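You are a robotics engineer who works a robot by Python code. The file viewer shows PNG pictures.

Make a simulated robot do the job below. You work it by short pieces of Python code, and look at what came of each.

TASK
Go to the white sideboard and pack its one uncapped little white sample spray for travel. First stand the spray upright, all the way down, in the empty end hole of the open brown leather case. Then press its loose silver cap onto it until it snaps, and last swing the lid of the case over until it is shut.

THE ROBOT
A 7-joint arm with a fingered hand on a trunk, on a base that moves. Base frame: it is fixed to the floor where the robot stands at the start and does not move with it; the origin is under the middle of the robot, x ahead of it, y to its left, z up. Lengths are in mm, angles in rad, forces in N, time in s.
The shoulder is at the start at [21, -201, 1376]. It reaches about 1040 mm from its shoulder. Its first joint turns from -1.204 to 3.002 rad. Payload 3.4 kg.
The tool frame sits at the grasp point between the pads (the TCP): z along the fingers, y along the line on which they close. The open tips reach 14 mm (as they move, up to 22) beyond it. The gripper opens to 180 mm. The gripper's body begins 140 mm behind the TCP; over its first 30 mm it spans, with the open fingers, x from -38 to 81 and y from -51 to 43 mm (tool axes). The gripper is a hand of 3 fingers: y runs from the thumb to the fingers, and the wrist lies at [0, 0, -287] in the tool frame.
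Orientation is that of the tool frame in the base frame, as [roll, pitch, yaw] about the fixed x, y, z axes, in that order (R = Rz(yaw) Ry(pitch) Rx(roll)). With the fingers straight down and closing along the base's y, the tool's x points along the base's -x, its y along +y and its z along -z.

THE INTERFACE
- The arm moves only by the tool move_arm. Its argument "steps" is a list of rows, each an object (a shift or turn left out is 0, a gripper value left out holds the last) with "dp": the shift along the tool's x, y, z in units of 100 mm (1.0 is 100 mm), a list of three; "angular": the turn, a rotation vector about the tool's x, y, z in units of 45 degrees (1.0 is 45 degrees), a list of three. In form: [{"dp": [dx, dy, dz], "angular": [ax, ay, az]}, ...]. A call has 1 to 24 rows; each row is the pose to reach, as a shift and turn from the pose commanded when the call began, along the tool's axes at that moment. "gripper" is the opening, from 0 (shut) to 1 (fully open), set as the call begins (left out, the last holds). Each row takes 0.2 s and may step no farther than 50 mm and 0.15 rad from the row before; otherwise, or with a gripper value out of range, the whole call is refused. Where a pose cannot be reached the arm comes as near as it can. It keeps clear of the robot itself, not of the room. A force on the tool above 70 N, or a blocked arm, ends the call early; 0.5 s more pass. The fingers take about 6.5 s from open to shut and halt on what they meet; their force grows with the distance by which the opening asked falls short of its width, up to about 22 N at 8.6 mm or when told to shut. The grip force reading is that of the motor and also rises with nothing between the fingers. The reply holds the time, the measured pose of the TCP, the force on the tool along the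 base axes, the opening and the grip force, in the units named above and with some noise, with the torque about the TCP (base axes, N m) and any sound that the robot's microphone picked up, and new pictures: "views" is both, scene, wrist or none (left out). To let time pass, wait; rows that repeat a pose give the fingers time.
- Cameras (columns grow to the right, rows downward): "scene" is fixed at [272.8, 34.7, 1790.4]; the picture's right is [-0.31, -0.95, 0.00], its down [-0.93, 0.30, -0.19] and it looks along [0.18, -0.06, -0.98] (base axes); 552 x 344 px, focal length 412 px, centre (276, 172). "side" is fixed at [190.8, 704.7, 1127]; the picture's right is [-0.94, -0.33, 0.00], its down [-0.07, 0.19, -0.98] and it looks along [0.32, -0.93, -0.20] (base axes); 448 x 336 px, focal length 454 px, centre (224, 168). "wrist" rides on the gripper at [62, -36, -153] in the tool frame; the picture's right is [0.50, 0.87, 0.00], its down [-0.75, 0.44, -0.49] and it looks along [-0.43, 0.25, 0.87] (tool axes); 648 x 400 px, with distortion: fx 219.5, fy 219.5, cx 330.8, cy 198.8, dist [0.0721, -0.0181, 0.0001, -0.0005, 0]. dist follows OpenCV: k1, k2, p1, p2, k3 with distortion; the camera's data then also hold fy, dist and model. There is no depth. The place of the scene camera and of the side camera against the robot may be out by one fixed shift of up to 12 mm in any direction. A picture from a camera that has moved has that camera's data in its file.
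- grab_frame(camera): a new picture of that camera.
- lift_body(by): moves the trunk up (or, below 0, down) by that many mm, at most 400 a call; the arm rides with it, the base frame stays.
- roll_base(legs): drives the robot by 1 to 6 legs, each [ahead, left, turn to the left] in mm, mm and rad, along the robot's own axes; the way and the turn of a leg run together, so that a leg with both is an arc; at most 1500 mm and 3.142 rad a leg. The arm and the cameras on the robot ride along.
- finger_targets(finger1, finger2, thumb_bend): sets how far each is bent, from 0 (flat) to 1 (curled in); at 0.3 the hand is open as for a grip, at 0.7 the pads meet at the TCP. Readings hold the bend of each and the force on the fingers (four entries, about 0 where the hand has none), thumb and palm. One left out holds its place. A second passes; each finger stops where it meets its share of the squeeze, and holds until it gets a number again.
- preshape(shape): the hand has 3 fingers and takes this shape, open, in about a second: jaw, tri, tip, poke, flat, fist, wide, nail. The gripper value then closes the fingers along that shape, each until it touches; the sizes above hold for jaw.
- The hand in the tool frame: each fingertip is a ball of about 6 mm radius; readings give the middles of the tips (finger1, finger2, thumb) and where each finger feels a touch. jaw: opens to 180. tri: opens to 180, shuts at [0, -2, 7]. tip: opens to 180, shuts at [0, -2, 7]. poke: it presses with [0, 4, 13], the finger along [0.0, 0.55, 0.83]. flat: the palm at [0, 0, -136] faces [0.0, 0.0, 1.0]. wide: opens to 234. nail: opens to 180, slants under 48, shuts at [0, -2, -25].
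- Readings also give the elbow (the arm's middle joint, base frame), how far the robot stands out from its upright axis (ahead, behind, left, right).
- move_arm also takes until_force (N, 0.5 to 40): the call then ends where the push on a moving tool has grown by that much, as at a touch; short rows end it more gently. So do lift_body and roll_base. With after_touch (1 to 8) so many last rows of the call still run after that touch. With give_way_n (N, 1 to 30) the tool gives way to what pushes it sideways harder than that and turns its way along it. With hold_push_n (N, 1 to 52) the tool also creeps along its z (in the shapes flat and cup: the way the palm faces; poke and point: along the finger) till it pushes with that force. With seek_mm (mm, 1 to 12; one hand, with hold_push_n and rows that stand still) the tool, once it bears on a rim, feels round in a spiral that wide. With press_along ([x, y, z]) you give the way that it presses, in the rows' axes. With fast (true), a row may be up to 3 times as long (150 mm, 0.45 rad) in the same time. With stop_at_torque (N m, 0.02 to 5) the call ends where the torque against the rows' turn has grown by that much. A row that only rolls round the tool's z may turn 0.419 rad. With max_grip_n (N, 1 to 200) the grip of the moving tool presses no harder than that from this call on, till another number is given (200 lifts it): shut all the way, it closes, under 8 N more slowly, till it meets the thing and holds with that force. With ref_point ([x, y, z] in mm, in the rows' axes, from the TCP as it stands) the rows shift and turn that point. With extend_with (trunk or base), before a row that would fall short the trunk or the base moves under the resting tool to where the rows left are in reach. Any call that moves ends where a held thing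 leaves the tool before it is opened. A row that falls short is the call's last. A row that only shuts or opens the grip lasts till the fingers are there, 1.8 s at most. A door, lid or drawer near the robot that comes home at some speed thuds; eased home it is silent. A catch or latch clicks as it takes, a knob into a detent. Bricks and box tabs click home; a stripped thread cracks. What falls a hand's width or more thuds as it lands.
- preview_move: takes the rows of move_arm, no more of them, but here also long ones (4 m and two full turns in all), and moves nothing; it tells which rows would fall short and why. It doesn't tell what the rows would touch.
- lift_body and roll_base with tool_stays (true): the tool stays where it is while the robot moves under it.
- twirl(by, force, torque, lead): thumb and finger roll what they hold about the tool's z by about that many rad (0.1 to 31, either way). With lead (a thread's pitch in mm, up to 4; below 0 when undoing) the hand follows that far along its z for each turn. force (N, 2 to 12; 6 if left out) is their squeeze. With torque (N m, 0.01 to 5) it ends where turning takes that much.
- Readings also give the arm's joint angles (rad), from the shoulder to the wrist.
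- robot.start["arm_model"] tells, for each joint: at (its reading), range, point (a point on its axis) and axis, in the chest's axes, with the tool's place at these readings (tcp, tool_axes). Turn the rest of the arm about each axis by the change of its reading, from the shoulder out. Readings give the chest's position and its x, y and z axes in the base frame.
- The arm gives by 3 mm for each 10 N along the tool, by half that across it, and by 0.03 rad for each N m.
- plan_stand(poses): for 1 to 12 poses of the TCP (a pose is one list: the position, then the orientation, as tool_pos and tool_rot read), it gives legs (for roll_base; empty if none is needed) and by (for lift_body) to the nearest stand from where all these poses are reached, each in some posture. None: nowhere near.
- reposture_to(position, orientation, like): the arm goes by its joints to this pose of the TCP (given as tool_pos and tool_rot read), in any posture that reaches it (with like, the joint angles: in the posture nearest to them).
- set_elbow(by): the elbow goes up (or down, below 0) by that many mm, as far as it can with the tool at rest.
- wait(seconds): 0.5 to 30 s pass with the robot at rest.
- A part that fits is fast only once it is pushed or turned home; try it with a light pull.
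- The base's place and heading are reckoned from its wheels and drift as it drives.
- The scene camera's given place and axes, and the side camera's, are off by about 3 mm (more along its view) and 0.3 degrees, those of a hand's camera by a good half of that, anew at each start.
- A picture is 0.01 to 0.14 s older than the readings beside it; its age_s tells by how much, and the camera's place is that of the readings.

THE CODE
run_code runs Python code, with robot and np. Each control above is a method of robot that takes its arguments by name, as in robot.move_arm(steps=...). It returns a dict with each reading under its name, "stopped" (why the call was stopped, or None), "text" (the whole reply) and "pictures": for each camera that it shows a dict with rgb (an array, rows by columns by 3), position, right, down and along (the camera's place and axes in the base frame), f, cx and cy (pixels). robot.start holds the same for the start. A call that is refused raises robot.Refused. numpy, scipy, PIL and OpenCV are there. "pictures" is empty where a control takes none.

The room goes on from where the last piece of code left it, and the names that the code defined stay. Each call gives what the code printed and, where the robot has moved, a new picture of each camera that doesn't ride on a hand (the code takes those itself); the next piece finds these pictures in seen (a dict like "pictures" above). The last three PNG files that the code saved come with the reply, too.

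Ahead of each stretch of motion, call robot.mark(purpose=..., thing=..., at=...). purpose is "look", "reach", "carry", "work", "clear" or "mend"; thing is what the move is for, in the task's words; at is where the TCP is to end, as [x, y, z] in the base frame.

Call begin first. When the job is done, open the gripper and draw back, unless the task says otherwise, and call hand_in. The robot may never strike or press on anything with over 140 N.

Request:
begin()

```text
The code runs in /workdir/runs/start0.
time: 0.0
tool_pos: [455.8, -409.0, 1115.0]
tool_rot: [-3.141, 0.0, -3.141]
force: [-0.6, -0.9, -0.3]
ft_torque: [-0.01, 0.01, -0.04]
width: 180.1
finger_force: 0.1
shape: jaw
bend: [0.3, 0.3, 0.3]
finger forces: [0.0, 0.0, 0.0, 0.1, 0.0, 0.0]
fingertips: [[83.2, 48.7, 6.8], [-82.9, 47.5, 7.0], [-0.1, -96.2, 7.1]]
joint angles: [1.236, 1.353, -1.108, 2.128, 1.574, -1.724, -0.812]
elbow: [129.0, -570.8, 1352.5]
trunk travel left (down, up): [-482.0, 61.0]
robot x, y, heading: [2.3, 2.2, 0.003]
stands out: [548.0, 255.0, 238.0, 655.0]
chest position: [2.8, -8.6, 1375.5]
chest axes: [[1.0, 0.0, -0.004], [0.0, 1.0, 0.0057], [0.004, -0.0057, 1.0]]
at 0 s; pictures: scene, side
```

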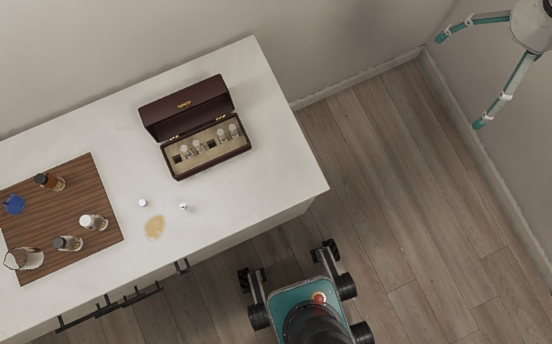

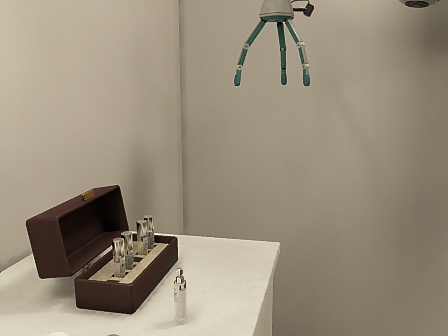

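```python
from PIL import Image
import cv2
s=robot.start
for k,v in s.items():
    if k not in('pictures','text'): print(k,v)
for k,p in s['pictures'].items():
    print(k,{a:b for a,b in p.items() if a!='rgb'})
def crop(p,box,sc,name):
    im=Image.fromarray(np.asarray(p['rgb']).astype(np.uint8)).crop(box)
    im=im.resize((im.width*sc,im.height*sc),Image.BICUBIC); im.save(name)
crop(s['pictures']['scene'],(110,60,290,250),6,'a.png')
crop(s['pictures']['side'],(10,170,230,336),5,'b.png')
w=robot.grab_frame(camera='wrist')
print({a:b for a,b in w['pictures']['wrist'].items() if a!='rgb'})
crop(w['pictures']['wrist'],(0,0,648,400),2,'c.png')
```

```text
stopped None
time 0.0
tool_pos [455.8, -409.0, 1115.0]
tool_rot [-3.141, 0.0, -3.141]
force [-0.6, -0.9, -0.3]
ft_torque [-0.01, 0.01, -0.04]
width 180.1
finger_force 0.1
shape jaw
bend [0.3, 0.3, 0.3]
finger forces [0.0, 0.0, 0.0, 0.1, 0.0, 0.0]
fingertips [[83.2, 48.7, 6.8], [-82.9, 47.5, 7.0], [-0.1, -96.2, 7.1]]
joint angles [1.236, 1.353, -1.108, 2.128, 1.574, -1.724, -0.812]
elbow [129.0, -570.8, 1352.5]
trunk travel left (down, up) [-482.0, 61.0]
robot x, y, heading [2.3, 2.2, 0.003]
stands out [548.0, 255.0, 238.0, 655.0]
chest position [2.8, -8.6, 1375.5]
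chest axes [[1.0, 0.0, -0.004], [0.0, 1.0, 0.0057], [0.004, -0.0057, 1.0]]
arm_model {'at': [1.23482, 1.35263, -1.10811, 2.12808, 1.57499, -1.72351, -0.81245], 'range': [[-1.15192, 2.96706], [-0.40143, 2.56563], [-2.56563, 2.56563], [0.03491, 2.51327], [-2.86234, 2.86234], [-2.00713, 2.00713], [-3.00197, 3.00197]], 'point': [[17.3, -118.2, 1.3], [17.3, -193.1, 1.7], [40.9, -305.8, -5.8], [127.2, -562.7, -19.1], [230.7, -508.5, -1.8], [449.4, -392.1, 34.8], [449.7, -392.7, -20.1]], 'axis': [[0.0, -1.0, 0.0057], [-0.3278, -0.0054, -0.9447], [0.2044, -0.9767, -0.0653], [-0.1184, -0.0909, 0.9888], [0.7166, 0.6815, 0.1485], [0.6879, -0.7257, 0.0113], [0.005, -0.0108, -0.9999]], 'slides': [False, False, False, False, False, False, False], 'tcp': [450.9, -395.2, -252.3], 'tool_axes': [[-1.0, -0.0003, -0.005], [-0.0002, 0.9999, -0.0108], [0.005, -0.0108, -0.9999]]}
scene {'position': array([ 272.8,   34.7, 1790.4]), 'right': array([-0.3082, -0.9513,  0.    ]), 'down': array([-0.9346,  0.3027, -0.187 ]), 'along': array([ 0.1779, -0.0576, -0.9824]), 'f': 411.6, 'cx': 276.0, 'cy': 172.0, 'age_s': 0.048}
wrist {'position': array([ 393.2, -445.1, 1266.9]), 'right': array([-0.5003,  0.8658,  0.002 ]), 'down': array([0.7542, 0.4347, 0.4921]), 'along': array([ 0.4252,  0.2477, -0.8706]), 'f': 219.5, 'cx': 330.8, 'cy': 198.8, 'fy': 219.5, 'dist': array([ 0.0721, -0.0181,  0.0001, -0.0005,  0.    ]), 'model': 'radial', 'age_s': 0.043}
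side {'position': array([ 190.8,  704.7, 1127. ]), 'right': array([-0.9437, -0.3308,  0.    ]), 'down': array([-0.065 ,  0.1854, -0.9805]), 'along': array([ 0.3243, -0.9253, -0.1965]), 'f': 453.6, 'cx': 224.0, 'cy': 168.0, 'age_s': 0.039}
{'position': array([ 393.2, -445.1, 1266.9]), 'right': array([-0.5003,  0.8658,  0.002 ]), 'down': array([0.7542, 0.4347, 0.4921]), 'along': array([ 0.4252,  0.2477, -0.8706]), 'f': 219.5, 'cx': 330.8, 'cy': 198.8, 'fy': 219.5, 'dist': array([ 0.0721, -0.0181,  0.0001, -0.0005,  0.    ]), 'model': 'radial', 'age_s': 0.043}
at 0 s; pictures: a.png, b.png, c.png
```

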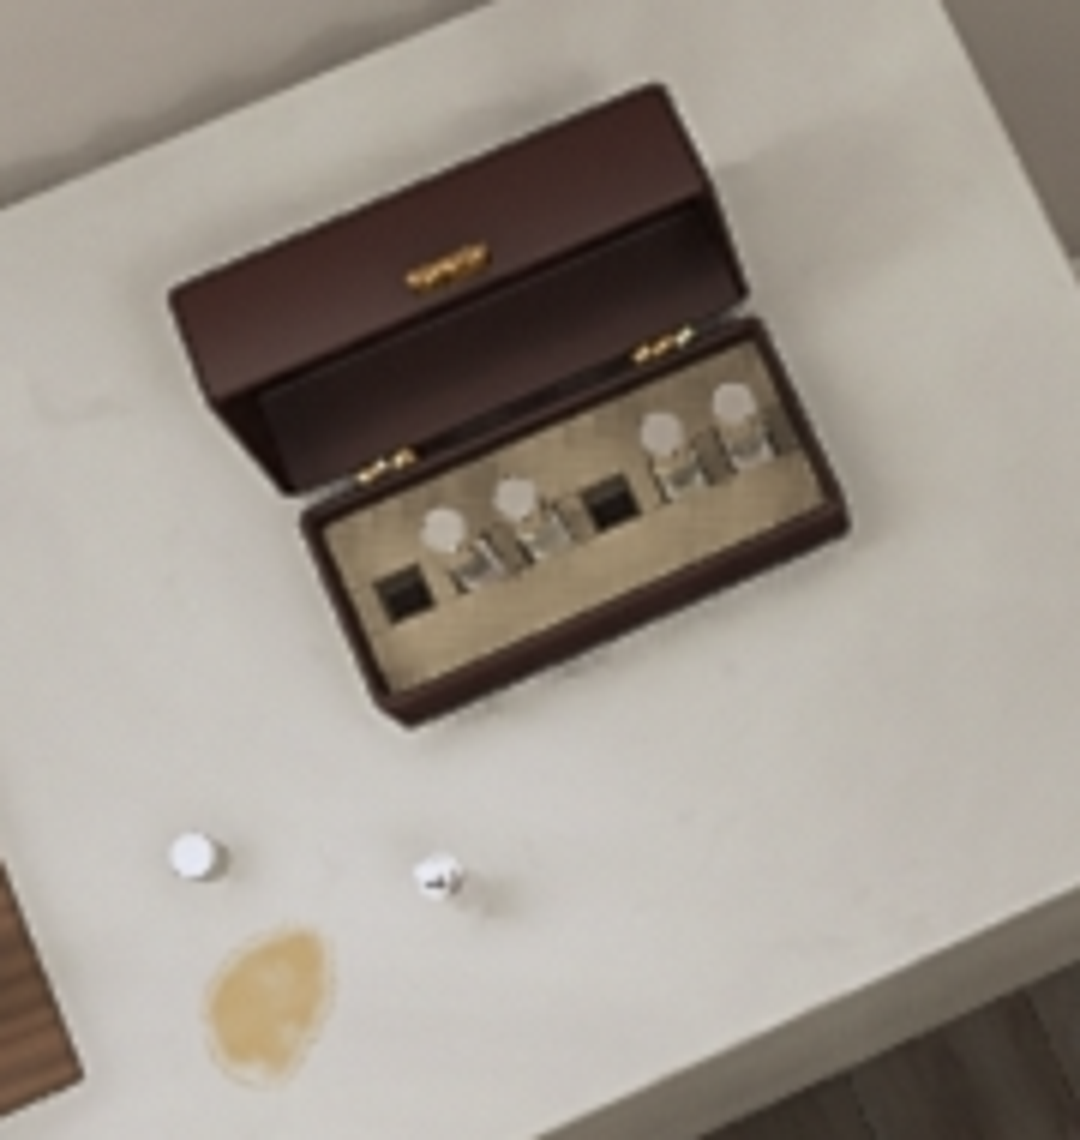

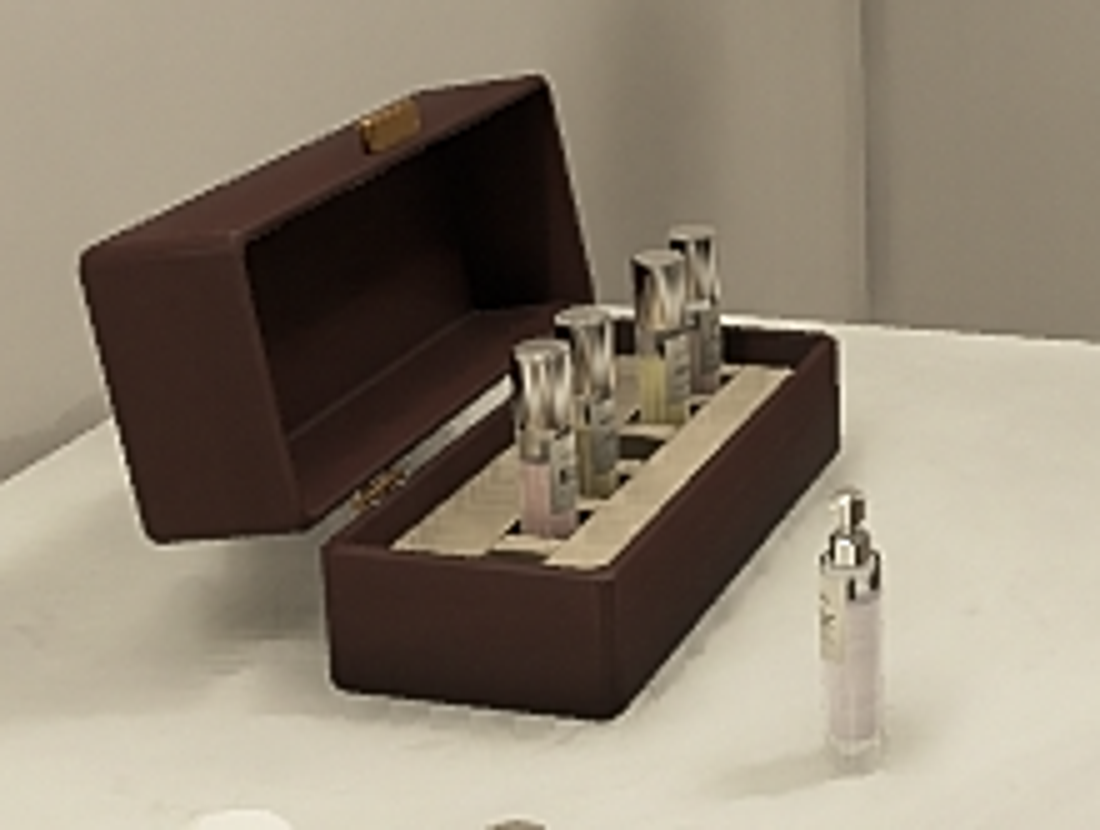

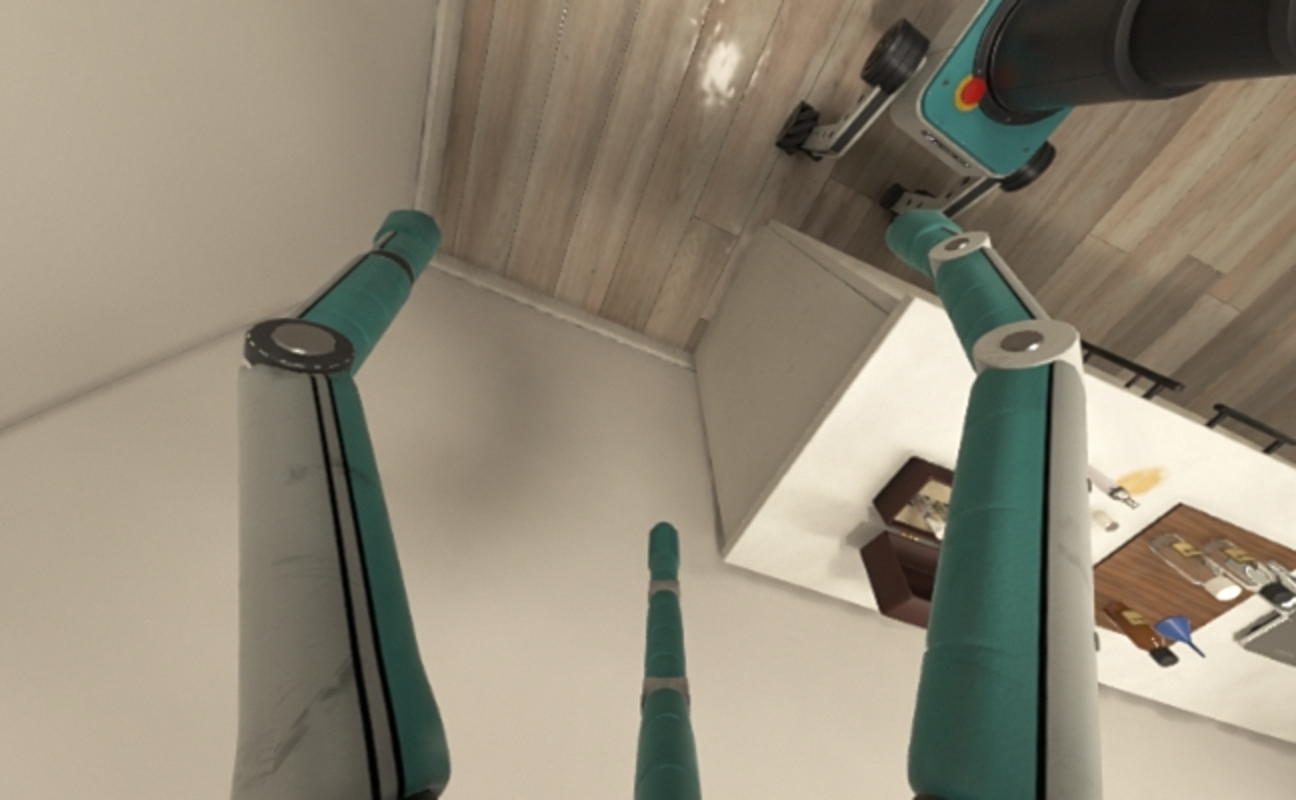

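```python
from scipy.spatial.transform import Rotation as Rot
def grab(cam,n=1):
    ps=[robot.grab_frame(camera=cam)['pictures'][cam] for _ in range(n)]
    p=dict(ps[-1]); p['rgb']=np.clip(np.mean([np.asarray(q['rgb'],float) for q in ps],0),0,255)
    for k in('position','right','down','along'): p[k]=np.mean([q[k] for q in ps],0)
    return p
def ray(p,u,v):
    if 'dist' in p:
        K=np.array([[p['f'],0,p['cx']],[0,p['fy'],p['cy']],[0,0,1]])
        x,y=cv2.undistortPoints(np.array([[[u,v]]],float),K,np.array(p['dist']))[0,0]
    else: x,y=(u-p['cx'])/p['f'],(v-p['cy'])/p['f']
    d=x*p['right']+y*p['down']+p['along']; return np.array(p['position']),d/np.linalg.norm(d)
def proj(p,X):
    d=np.asarray(X,float)-p['position']; c=np.array([d@p['right'],d@p['down'],d@p['along']])
    if 'dist' in p:
        K=np.array([[p['f'],0,p['cx']],[0,p['fy'],p['cy']],[0,0,1]])
        return cv2.projectPoints(c[None],np.zeros(3),np.zeros(3),K,np.array(p['dist']))[0][0,0]
    return np.array([p['cx']+p['f']*c[0]/c[2],p['cy']+p['f']*c[1]/c[2]])
def tri(*rs):
    A=np.zeros((3,3));b=np.zeros(3)
    for o,d in rs:
        M=np.eye(3)-np.outer(d,d);A+=M;b+=M@o
    X=np.linalg.solve(A,b); return X,[round(float(np.linalg.norm(np.cross(X-o,d))),1) for o,d in rs]
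def onz(p,u,v,z):
    o,d=ray(p,u,v); return o+d*(z-o[2])/d[2]
def crop(p,box,sc,name,grid=0):
    from PIL import ImageDraw
    im=Image.fromarray(np.asarray(p['rgb']).astype(np.uint8)).crop(box)
    im=im.resize((im.width*sc,im.height*sc),Image.BICUBIC)
    if grid:
        d=ImageDraw.Draw(im)
        for x in range((box[0]//grid+1)*grid,box[2],grid):
            d.line([((x-box[0])*sc,0),((x-box[0])*sc,8)],fill='red');d.text(((x-box[0])*sc+2,8),str(x),fill='red')
        for y in range((box[1]//grid+1)*grid,box[3],grid):
            d.line([(0,(y-box[1])*sc),(8,(y-box[1])*sc)],fill='red');d.text((10,(y-box[1])*sc-4),str(y),fill='red')
    im.save(name)
np.set_printoptions(precision=2,suppress=True)
SC=grab('scene',8);SD=grab('side',8);W0=grab('wrist',4)
a=lambda x,y:ray(SC,110+x/6,60+y/6)
b=lambda x,y:ray(SD,10+x/5,170+y/5)
for n,pa,pb in [('spray top',(435,875),(848,490)),('front left rim',(383,706),(614,574)),('back left rim',(301,512),(324,546)),('front right rim',(842,505),(836,336)),('front left bottom',(408,727),(614,718)),
 ('lid lip left',(213,400),(240,236)),('lid top left',(170,293),(82,255)),('lid lip right',(708,190),(546,75)),('cap1',(444,527),(542,347)),('cap2',(515,495),(584,314)),('cap4',(661,432),(659,257)),('cap5',(734,401),(694,232))]:
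    print(n,*tri(a(*pa),b(*pb)))
print('corner',*tri(ray(SC,330,189),ray(SD,280,242)))
print('corner',*tri(ray(SC,330,189),ray(SD,280,242),ray(W0,909/2,296/2)))
crop(SC,(0,0,552,344),2,'a.png',20);crop(SD,(0,0,448,336),3,'b.png',20);crop(W0,(420,180,648,360),5,'c.png',20)
```

```text
spray top [428.39 201.44 883.26] [0.0, 0.0]
front left rim [499.65 207.28 851.9 ] [3.5, 3.5]
back left rim [584.93 217.64 851.33] [2.8, 2.8]
front right rim [522.42  15.66 850.91] [2.6, 2.6]
front left bottom [499.69 208.33 809.6 ] [2.3, 2.3]
lid lip left [604.64 219.19 940.15] [3.0, 3.0]
lid top left [652.66 225.96 931.52] [2.5, 2.5]
lid lip right [626.82  28.58 940.18] [2.2, 2.2]
cap1 [548.62 160.13 894.13] [2.6, 2.6]
cap2 [552.05 131.46 894.38] [2.8, 2.8]
cap4 [559.05  72.72 893.7 ] [2.6, 2.6]
cap5 [562.27  43.08 893.21] [2.7, 2.7]
corner [ 369.28 -134.26  807.46] [1.7, 1.7]
corner [ 374.84 -141.63  799.87] [6.9, 6.9, 9.3]
at 0 s; pictures: a.png, b.png, c.png
```

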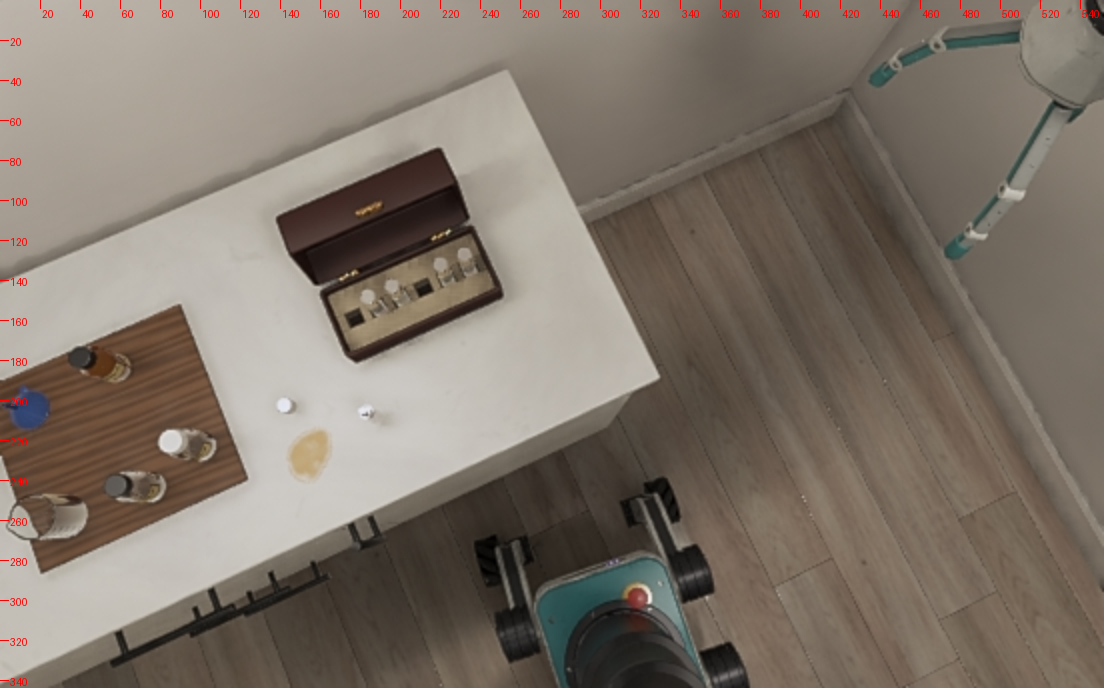

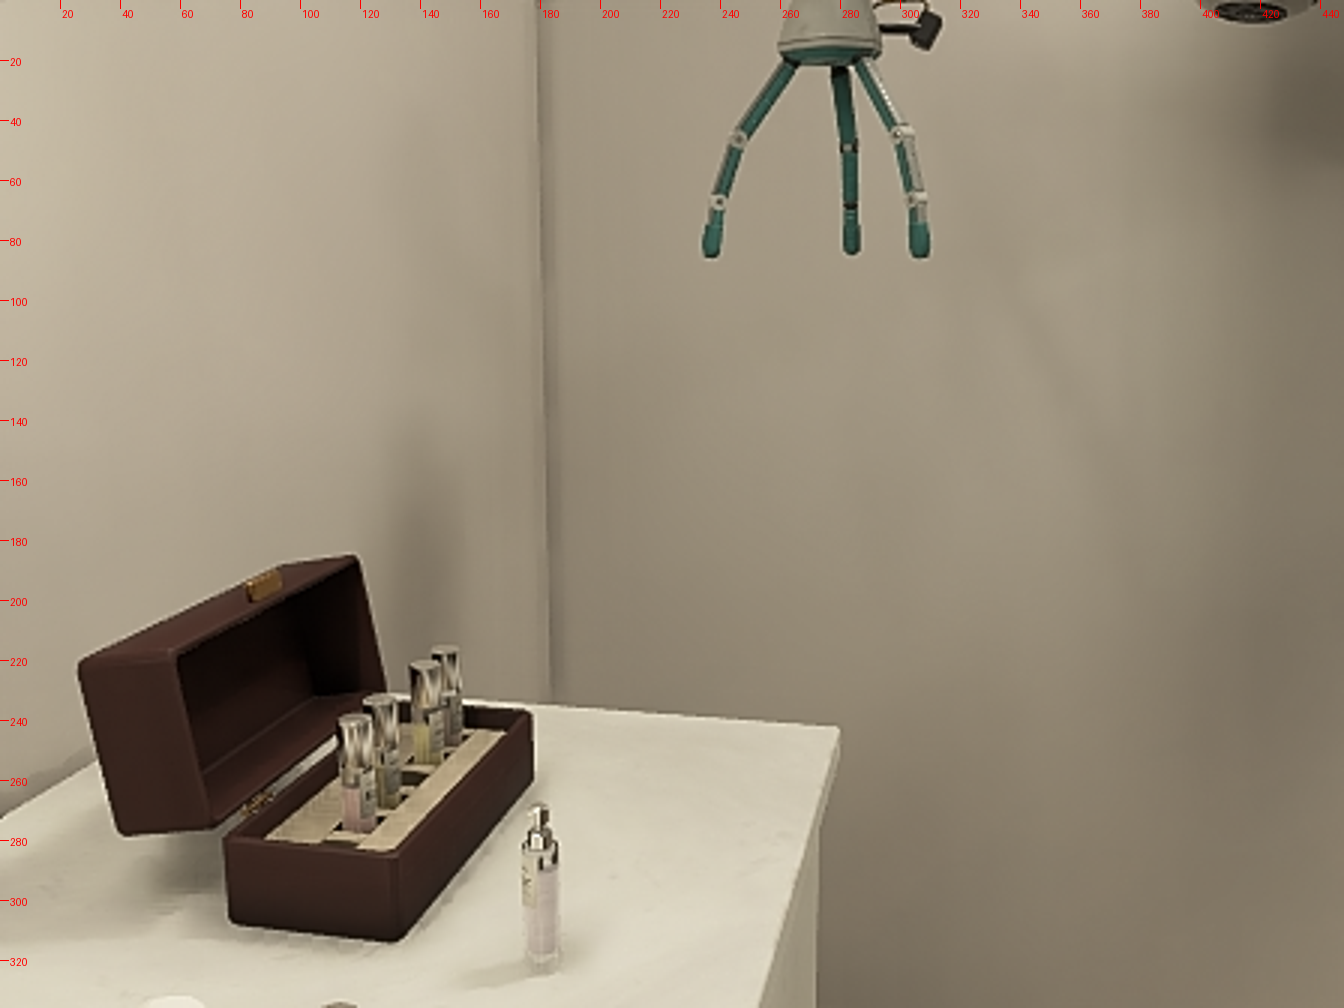

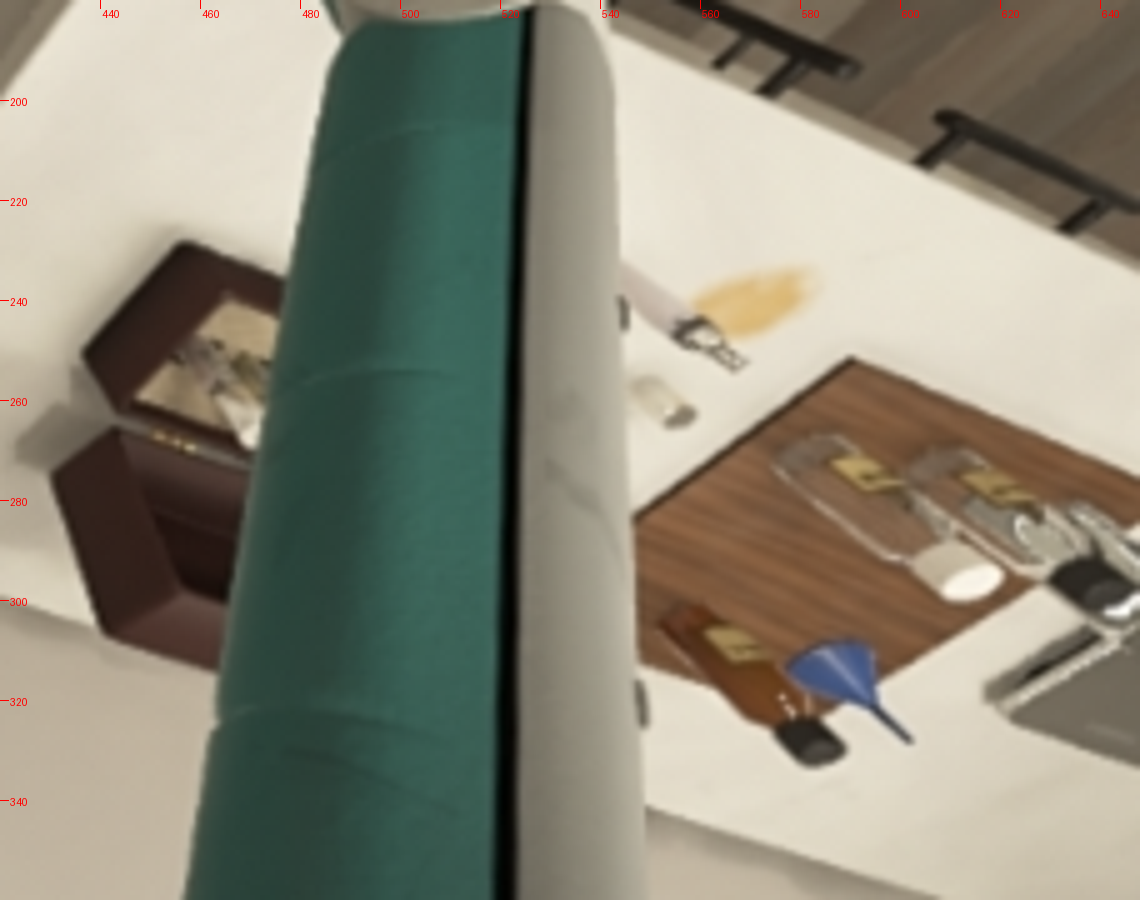

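```python
def Rm(r): return Rot.from_euler('xyz',r).as_matrix()
def tips(r): return np.array(r['tool_pos'])+np.array(r['fingertips'])@Rm(r['tool_rot']).T
T=tips(s)
for t in T: print(t,proj(SC,t),proj(SD,t),proj(W0,t))
crop(SD,(225,55,320,95),12,'a.png',5);crop(SC,(425,20,505,140),8,'b.png',5)
print('cap',onz(SC,110+195/6,60+855/6,835), tri(a(195,855),b(517,826)))
print('hole',onz(SC,110+404/6,60+594/6,843))
def Rdown(th): return Rot.from_euler('z',th,degrees=True).as_matrix()@np.diag([-1.,1,-1])
def rpy(R): return list(Rot.from_matrix(R).as_euler('xyz'))
for th in (66.8,-53.2):
    poses=[[428,201,870]+rpy(Rdown(th)),[545,190,870]+rpy(Rdown(th)),[545,190,960]+rpy(Rdown(th)),[475,295,830]+rpy(Rdown(th))]
    print(th,robot.plan_stand(poses=poses)['text'])
crop(SD,(160,260,200,330),14,'c.png',5)
```

```text
[ 372.57 -360.35 1108.17] [475.84 122.63] [302.24  85.42] [455.85 113.54]
[ 538.67 -361.46 1107.97] [439.92  38.17] [234.03  85.09] [330.11 266.68]
[ 455.96 -505.2  1107.96] [532.32  55.95] [280.27  84.4 ] [204.71 113.02]
cap [472.85 296.87 835.  ] (array([471.61, 296.47, 833.63]), [1.6, 1.6])
hole [545.72 190.79 843.  ]
66.8 legs: [[75.0, 75.0, 0.0]]
by: -100.0
-53.2 legs: [[75.0, 75.0, 0.0]]
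by: -100.0
at 0 s; pictures: scene, side, a.png, b.png, c.png
```

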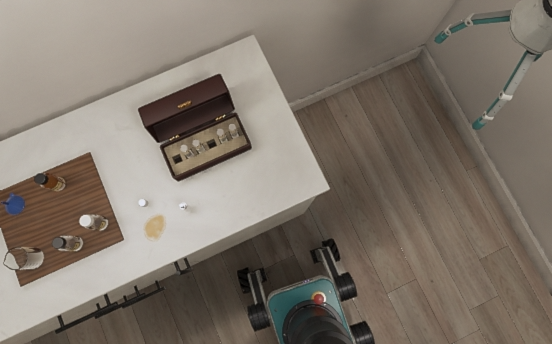

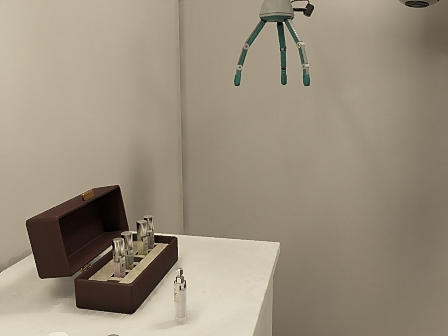

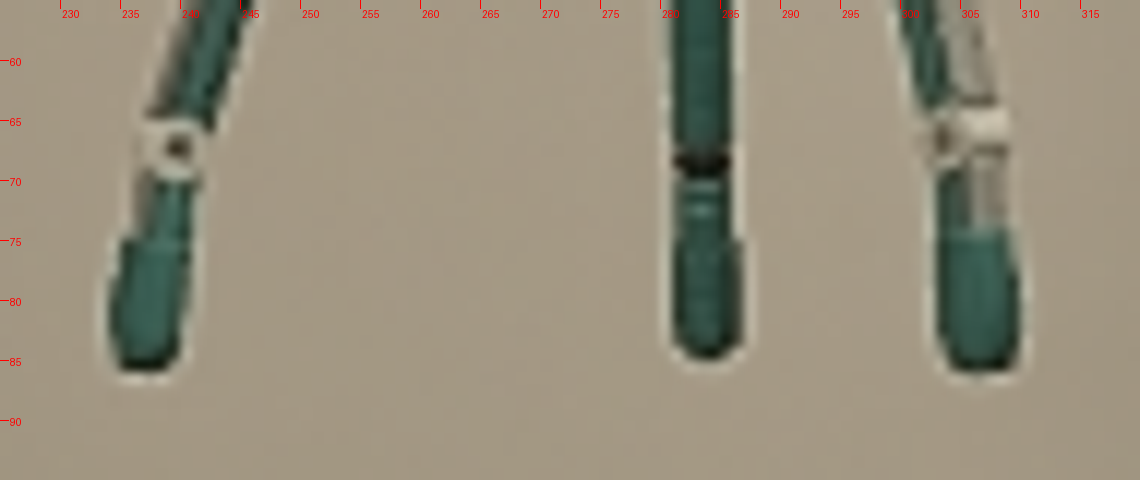

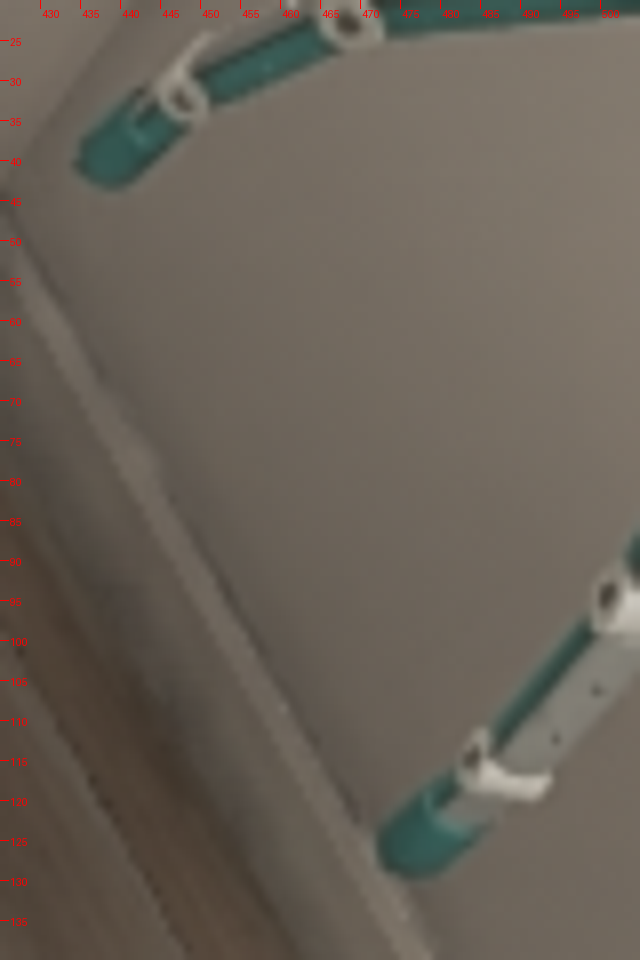

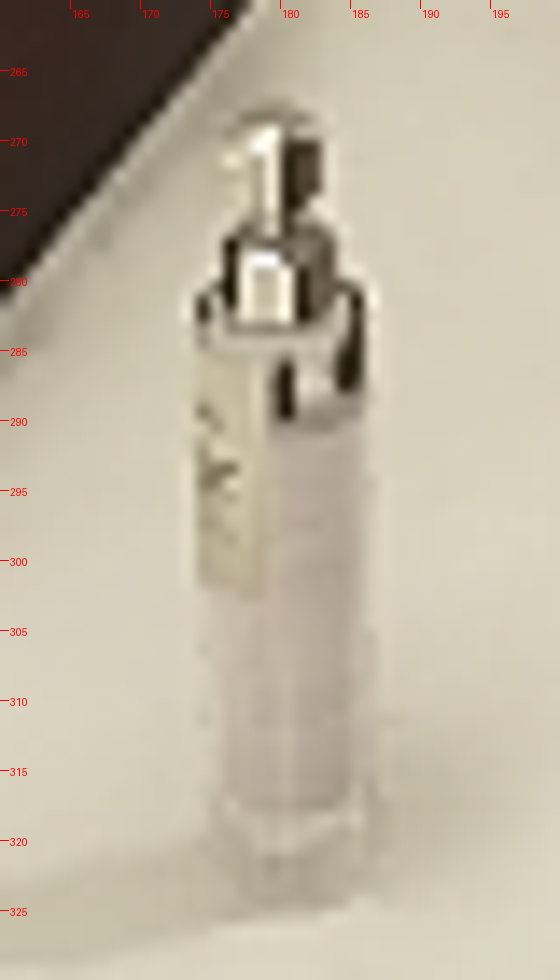

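```python
print('edge',onz(SC,330,189,806),onz(SC,2,336,806),onz(SC,254,35,806),onz(SC,2,139,806))
print('wheels',onz(SC,243,268,60),onz(SC,331,239,60),'handles',onz(SC,180,273,730),onz(SC,160,288,730))
print('board',onz(SC,124,239,812),onz(SC,91,152,812),'bottle',tri(ray(SC,85.5,221),ray(SD,58.5,336)))
print('wall',onz(SC,424,55,0),onz(SC,292,112,0),onz(SC,540,250,0))
def rows_to(p0,R0,poses):
    return [{'dp':list(map(float,R0.T@(np.array(p)-p0)/100)),'angular':list(map(float,Rot.from_matrix(R0.T@R).as_rotvec()/(np.pi/4)))} for p,R in poses]
p0=np.array(s['tool_pos']);R0=Rm(s['tool_rot'])
for th in (66.8,-53.2):
    R=Rdown(th)
    ps=[[432,201,960],[432,201,865],[432,201,930],[550,190,930],[550,190,870],[550,190,940],[476,297,900],[476,297,825],[476,297,920],[550,190,920],[690,130,980],[690,130,900]]
    print(th,robot.preview_move(steps=rows_to(p0,R0,[(p,R) for p in ps]))['text'])
```

```text
edge [ 371.09 -134.22  806.  ] [282.75 683.22 806.  ] [813.54 -80.31 806.  ] [738.84 595.79 806.  ]
wheels [246.87 185.26  60.  ] [ 246.46 -196.7    60.  ] handles [293.89 280.71 730.  ] [274.2  337.74 730.  ]
board [407.64 366.02 812.  ] [636.53 391.82 812.  ] bottle (array([456.35, 404.8 , 898.98]), [2.4, 2.4])
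wall [ 913.91 -901.12    0.  ] [ 839.19 -225.3     0.  ] [  -73.53 -1039.01     0.  ]
66.8 would fall short: row 12 (row 12: joint 2 at its end (1 is at the shoulder); short by 56.0 mm and 0.0 rad; the last pose is in reach with the trunk moved by -100.0 mm; with extend_with the robot looks for a place from which the rows are in reach)
fingertips at the last pose, as now bent (base frame): [[612.0, 75.0, 895.0], [677.0, 227.0, 895.0], [777.0, 94.0, 895.0]]
-53.2 would fall short: row 12 (row 12: joint 2 at its end (1 is at the shoulder); short by 56.0 mm and 0.0 rad; the last pose is in reach with the trunk moved by -100.0 mm; with extend_with the robot looks for a place from which the rows are in reach)
fingertips at the last pose, as now bent (base frame): [[677.0, 227.0, 895.0], [777.0, 94.0, 895.0], [612.0, 75.0, 895.0]]
at 0 s; pictures: scene, side
```

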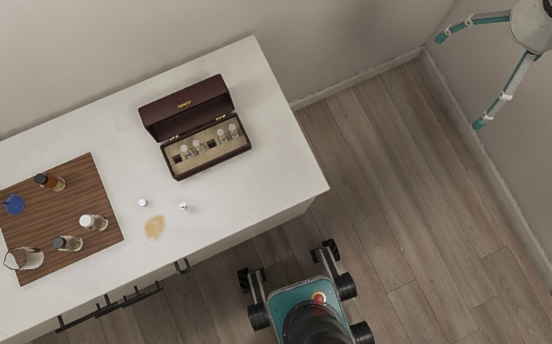

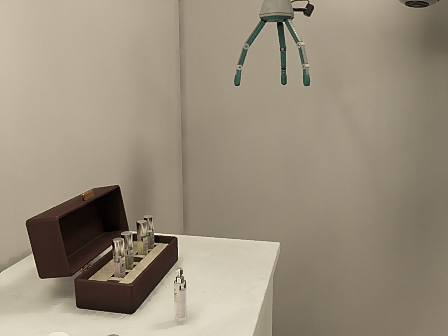

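```python
robot.mark(purpose='reach',thing='white sample spray on the white sideboard',at=[543,-164,1115])
r=robot.roll_base(legs=[[12,120,0.25]])
print(r['text'])
SC1=grab('scene',6);SD1=grab('side',6);W1=grab('wrist',4)
for p in (SC1,SD1,W1): print({a:b for a,b in p.items() if a!='rgb'})
crop(W1,(0,0,648,400),2,'c.png',20)
```

```text
time: 2.3
tool_pos: [539.3, -163.0, 1114.9]
tool_rot: [3.14, -0.003, -2.89]
force: [-0.2, 0.0, -0.3]
ft_torque: [-0.01, 0.01, 0.0]
width: 180.1
finger_force: 0.1
shape: jaw
bend: [0.3, 0.3, 0.3]
finger forces: [0.0, 0.1, 0.1, 0.1, 0.0, 0.0]
fingertips: [[83.2, 48.7, 6.8], [-82.9, 47.5, 7.0], [-0.1, -96.2, 7.1]]
joint angles: [1.234, 1.353, -1.108, 2.126, 1.576, -1.723, -0.815]
elbow: [261.7, -400.6, 1351.0]
trunk travel left (down, up): [-482.0, 61.0]
robot x, y, heading: [-4.1, 121.5, 0.253]
stands out: [548.0, 290.0, 260.0, 655.0]
chest position: [2.1, 113.8, 1374.8]
chest axes: [[0.9688, 0.2479, -0.0039], [-0.2478, 0.9688, 0.0055], [0.0052, -0.0044, 1.0]]
{'position': array([ 272.8,   34.7, 1790.4]), 'right': array([-0.31, -0.95,  0.  ]), 'down': array([-0.93,  0.3 , -0.19]), 'along': array([ 0.18, -0.06, -0.98]), 'f': 411.6, 'cx': 276.0, 'cy': 172.0, 'age_s': 0.042}
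{'position': array([ 190.8,  704.7, 1127. ]), 'right': array([-0.94, -0.33,  0.  ]), 'down': array([-0.07,  0.19, -0.98]), 'along': array([ 0.32, -0.93, -0.2 ]), 'f': 453.6, 'cx': 224.0, 'cy': 168.0, 'age_s': 0.033}
{'position': array([ 487.6, -213.6, 1268.2]), 'right': array([-0.7 ,  0.71,  0.  ]), 'down': array([0.62, 0.61, 0.49]), 'along': array([ 0.35,  0.35, -0.87]), 'f': 219.5, 'cx': 330.8, 'cy': 198.8, 'fy': 219.5, 'dist': array([ 0.07, -0.02,  0.  , -0.  ,  0.  ]), 'model': 'radial', 'age_s': 0.037}
at 2 s; pictures: scene, side, c.png
```

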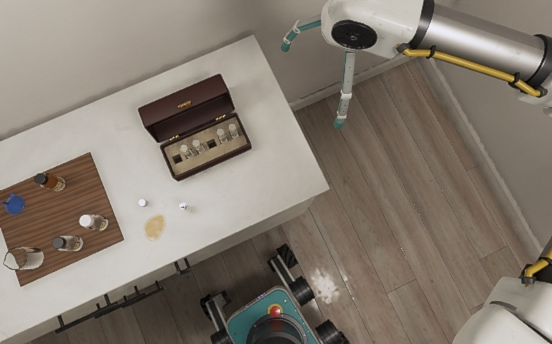

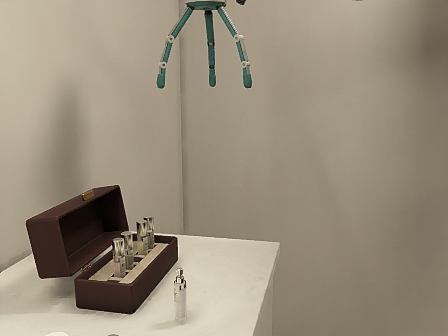

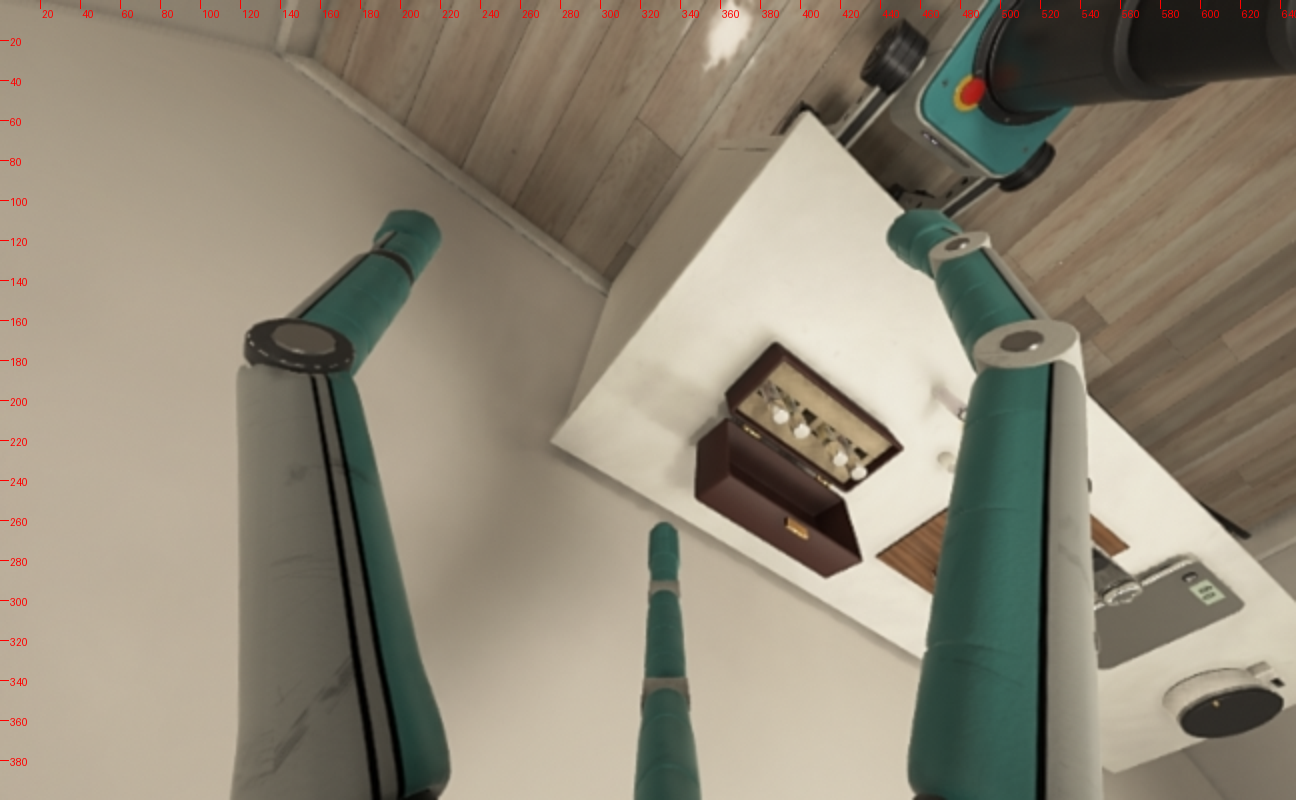

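```python
from scipy.spatial.transform import Slerp
from scipy.interpolate import PchipInterpolator
CMD={'p':np.array(r['tool_pos']),'R':Rm(r['tool_rot'])}
def show(r):
    print({k:r.get(k) for k in('stopped','time','tool_pos','tool_rot','force','ft_torque','width','finger_force','finger forces','fingertips','joint angles')})
    known={'stopped','time','tool_pos','tool_rot','force','ft_torque','width','finger_force','finger forces','fingertips','joint angles','text','pictures','shape','bend','elbow','trunk travel left (down, up)','robot x, y, heading','stands out','chest position','chest axes'}
    ex={k:v for k,v in r.items() if k not in known}
    if ex: print(ex)
def run(poses,**kw):
    global r
    r=robot.move_arm(steps=rows_to(CMD['p'],CMD['R'],poses),**kw)
    if r['stopped']: CMD['p']=np.array(r['tool_pos']);CMD['R']=Rm(r['tool_rot'])
    else: CMD['p']=np.array(poses[-1][0],float);CMD['R']=poses[-1][1]
    show(r); return r
def path(pts,R=None,n=10,ease=True):
    P=np.array([CMD['p']]+[list(q) for q in pts],float)
    R=CMD['R'] if R is None else R
    d=np.r_[0,np.cumsum(np.linalg.norm(np.diff(P,axis=0),axis=1)+1e-6)]
    f=PchipInterpolator(d/d[-1],P)
    sl=Slerp([0,1],Rot.from_matrix([CMD['R'],R]))
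    t=np.arange(1,n+1)/n
    if ease: t=0.25*t+0.75*(3*t**2-2*t**3)
    t=np.clip(t,0,1)
    return [(f(x),sl(x).as_matrix()) for x in t]
RW=Rdown(-53.2)
ps=path([[455,150,1000],[434,201,935]],RW,20)
print(robot.preview_move(steps=rows_to(CMD['p'],CMD['R'],ps))['text'])
robot.mark(purpose='reach',thing='uncapped white sample spray',at=[434,201,935])
run(ps,gripper=0.26)
SC2=grab('scene',6);SD2=grab('side',6);W2=grab('wrist',6)
crop(W2,(0,0,648,400),2,'c.png',20);crop(SD2,(80,90,280,336),4,'b.png',10)
```

```text
every row is in reach
fingertips at the last pose, as now bent (base frame): [[422.0, 298.0, 930.0], [521.0, 165.0, 930.0], [356.0, 145.0, 929.0]]
{'stopped': None, 'time': 7.5, 'tool_pos': [433.2, 201.2, 936.3], 'tool_rot': [3.141, -0.001, 2.213], 'force': [-0.2, 0.4, 0.5], 'ft_torque': [0.0, 0.02, -0.03], 'width': 46.8, 'finger_force': 0.1, 'finger forces': [0.0, 0.0, 0.0, 0.0, 0.0, 0.0], 'fingertips': [[26.8, 15.2, 7.0], [-26.6, 14.6, 6.3], [0.1, -30.1, 7.0]], 'joint angles': [1.011, 0.539, -1.398, 2.103, 1.089, -1.698, 1.1]}
{"joints allow a turn about the tool's z of": [2.094, -4.189]}
at 8 s; pictures: scene, side, c.png, b.png
```

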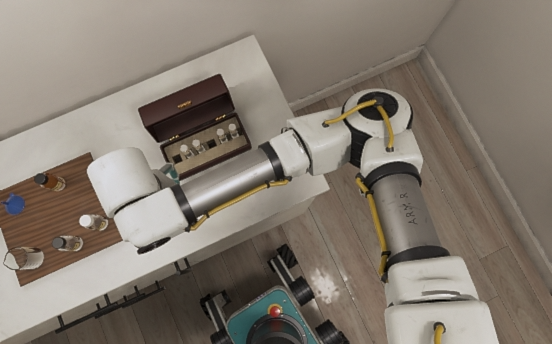

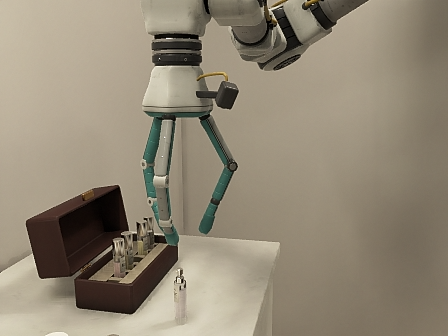

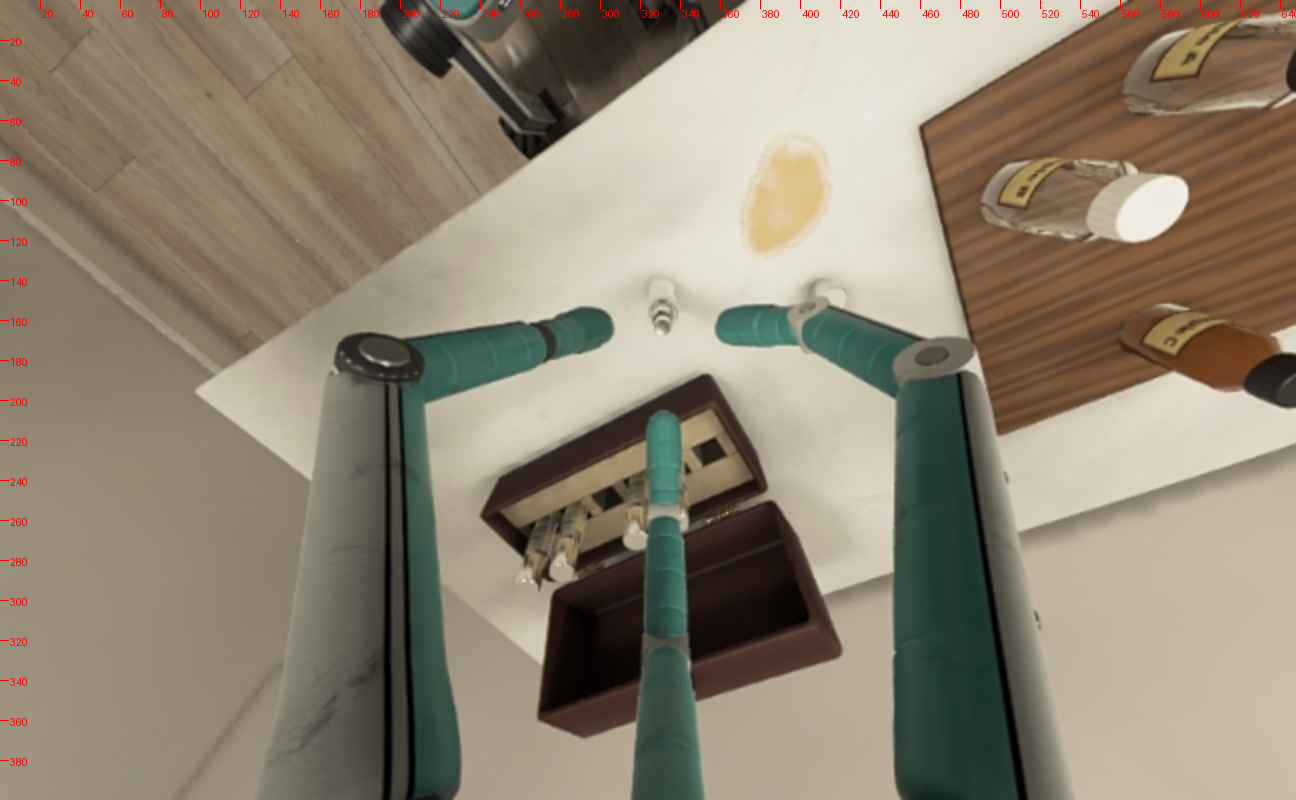

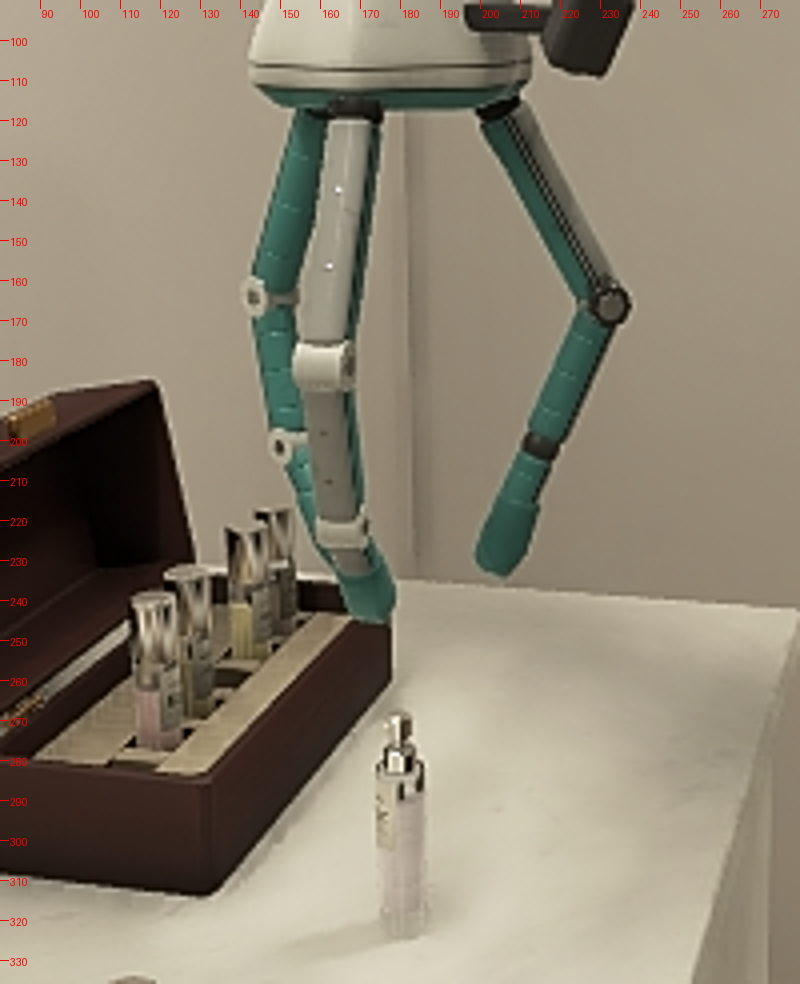

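```python
r2=r
def cropm(p,box,sc,name,pts=(),grid=5,circ=()):
    from PIL import ImageDraw
    crop(p,box,sc,name,grid); im=Image.open(name); d=ImageDraw.Draw(im)
    for X in pts:
        u,v=(proj(p,X)-np.array(box[:2]))*sc
        d.line([(u-5,v),(u+5,v)],fill='red');d.line([(u,v-5),(u,v+5)],fill='red')
    for C in circ:
        q=[tuple((proj(p,X)-np.array(box[:2]))*sc) for X in C]; d.line(q+q[:1],fill=(255,0,255))
    im.save(name)
def ball(p,X,rad=6):
    d=X-p['position'];d/=np.linalg.norm(d);e1=np.cross(d,[0,0.3,1]);e1/=np.linalg.norm(e1);e2=np.cross(d,e1)
    return [X+rad*(np.cos(t)*e1+np.sin(t)*e2) for t in np.linspace(0,6.283,30)]
def ring(X,rad): return [np.array(X,float)+rad*np.array([np.cos(t),np.sin(t),0]) for t in np.linspace(0,6.283,30)]
T2=tips(r2)
cropm(W2,(280,130,430,255),8,'a.png',T2,circ=[ball(W2,t) for t in T2])
cropm(SD2,(150,200,230,260),12,'b.png',T2,circ=[ball(SD2,t) for t in T2])
cropm(SC,(150,130,210,190),16,'c.png')
print(T2,[proj(SD2,t) for t in T2],[proj(W2,t) for t in T2])
```

```text
[[429.32 231.77 929.34]
 [460.82 188.65 929.98]
 [409.04 183.26 929.28]] [array([167.77, 242.23]), array([160.81, 228.06]), array([198.37, 231.59])] [array([365.95, 160.08]), array([330.32, 211.44]), array([296.87, 160.75])]
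at 8 s; pictures: a.png, b.png, c.png
```

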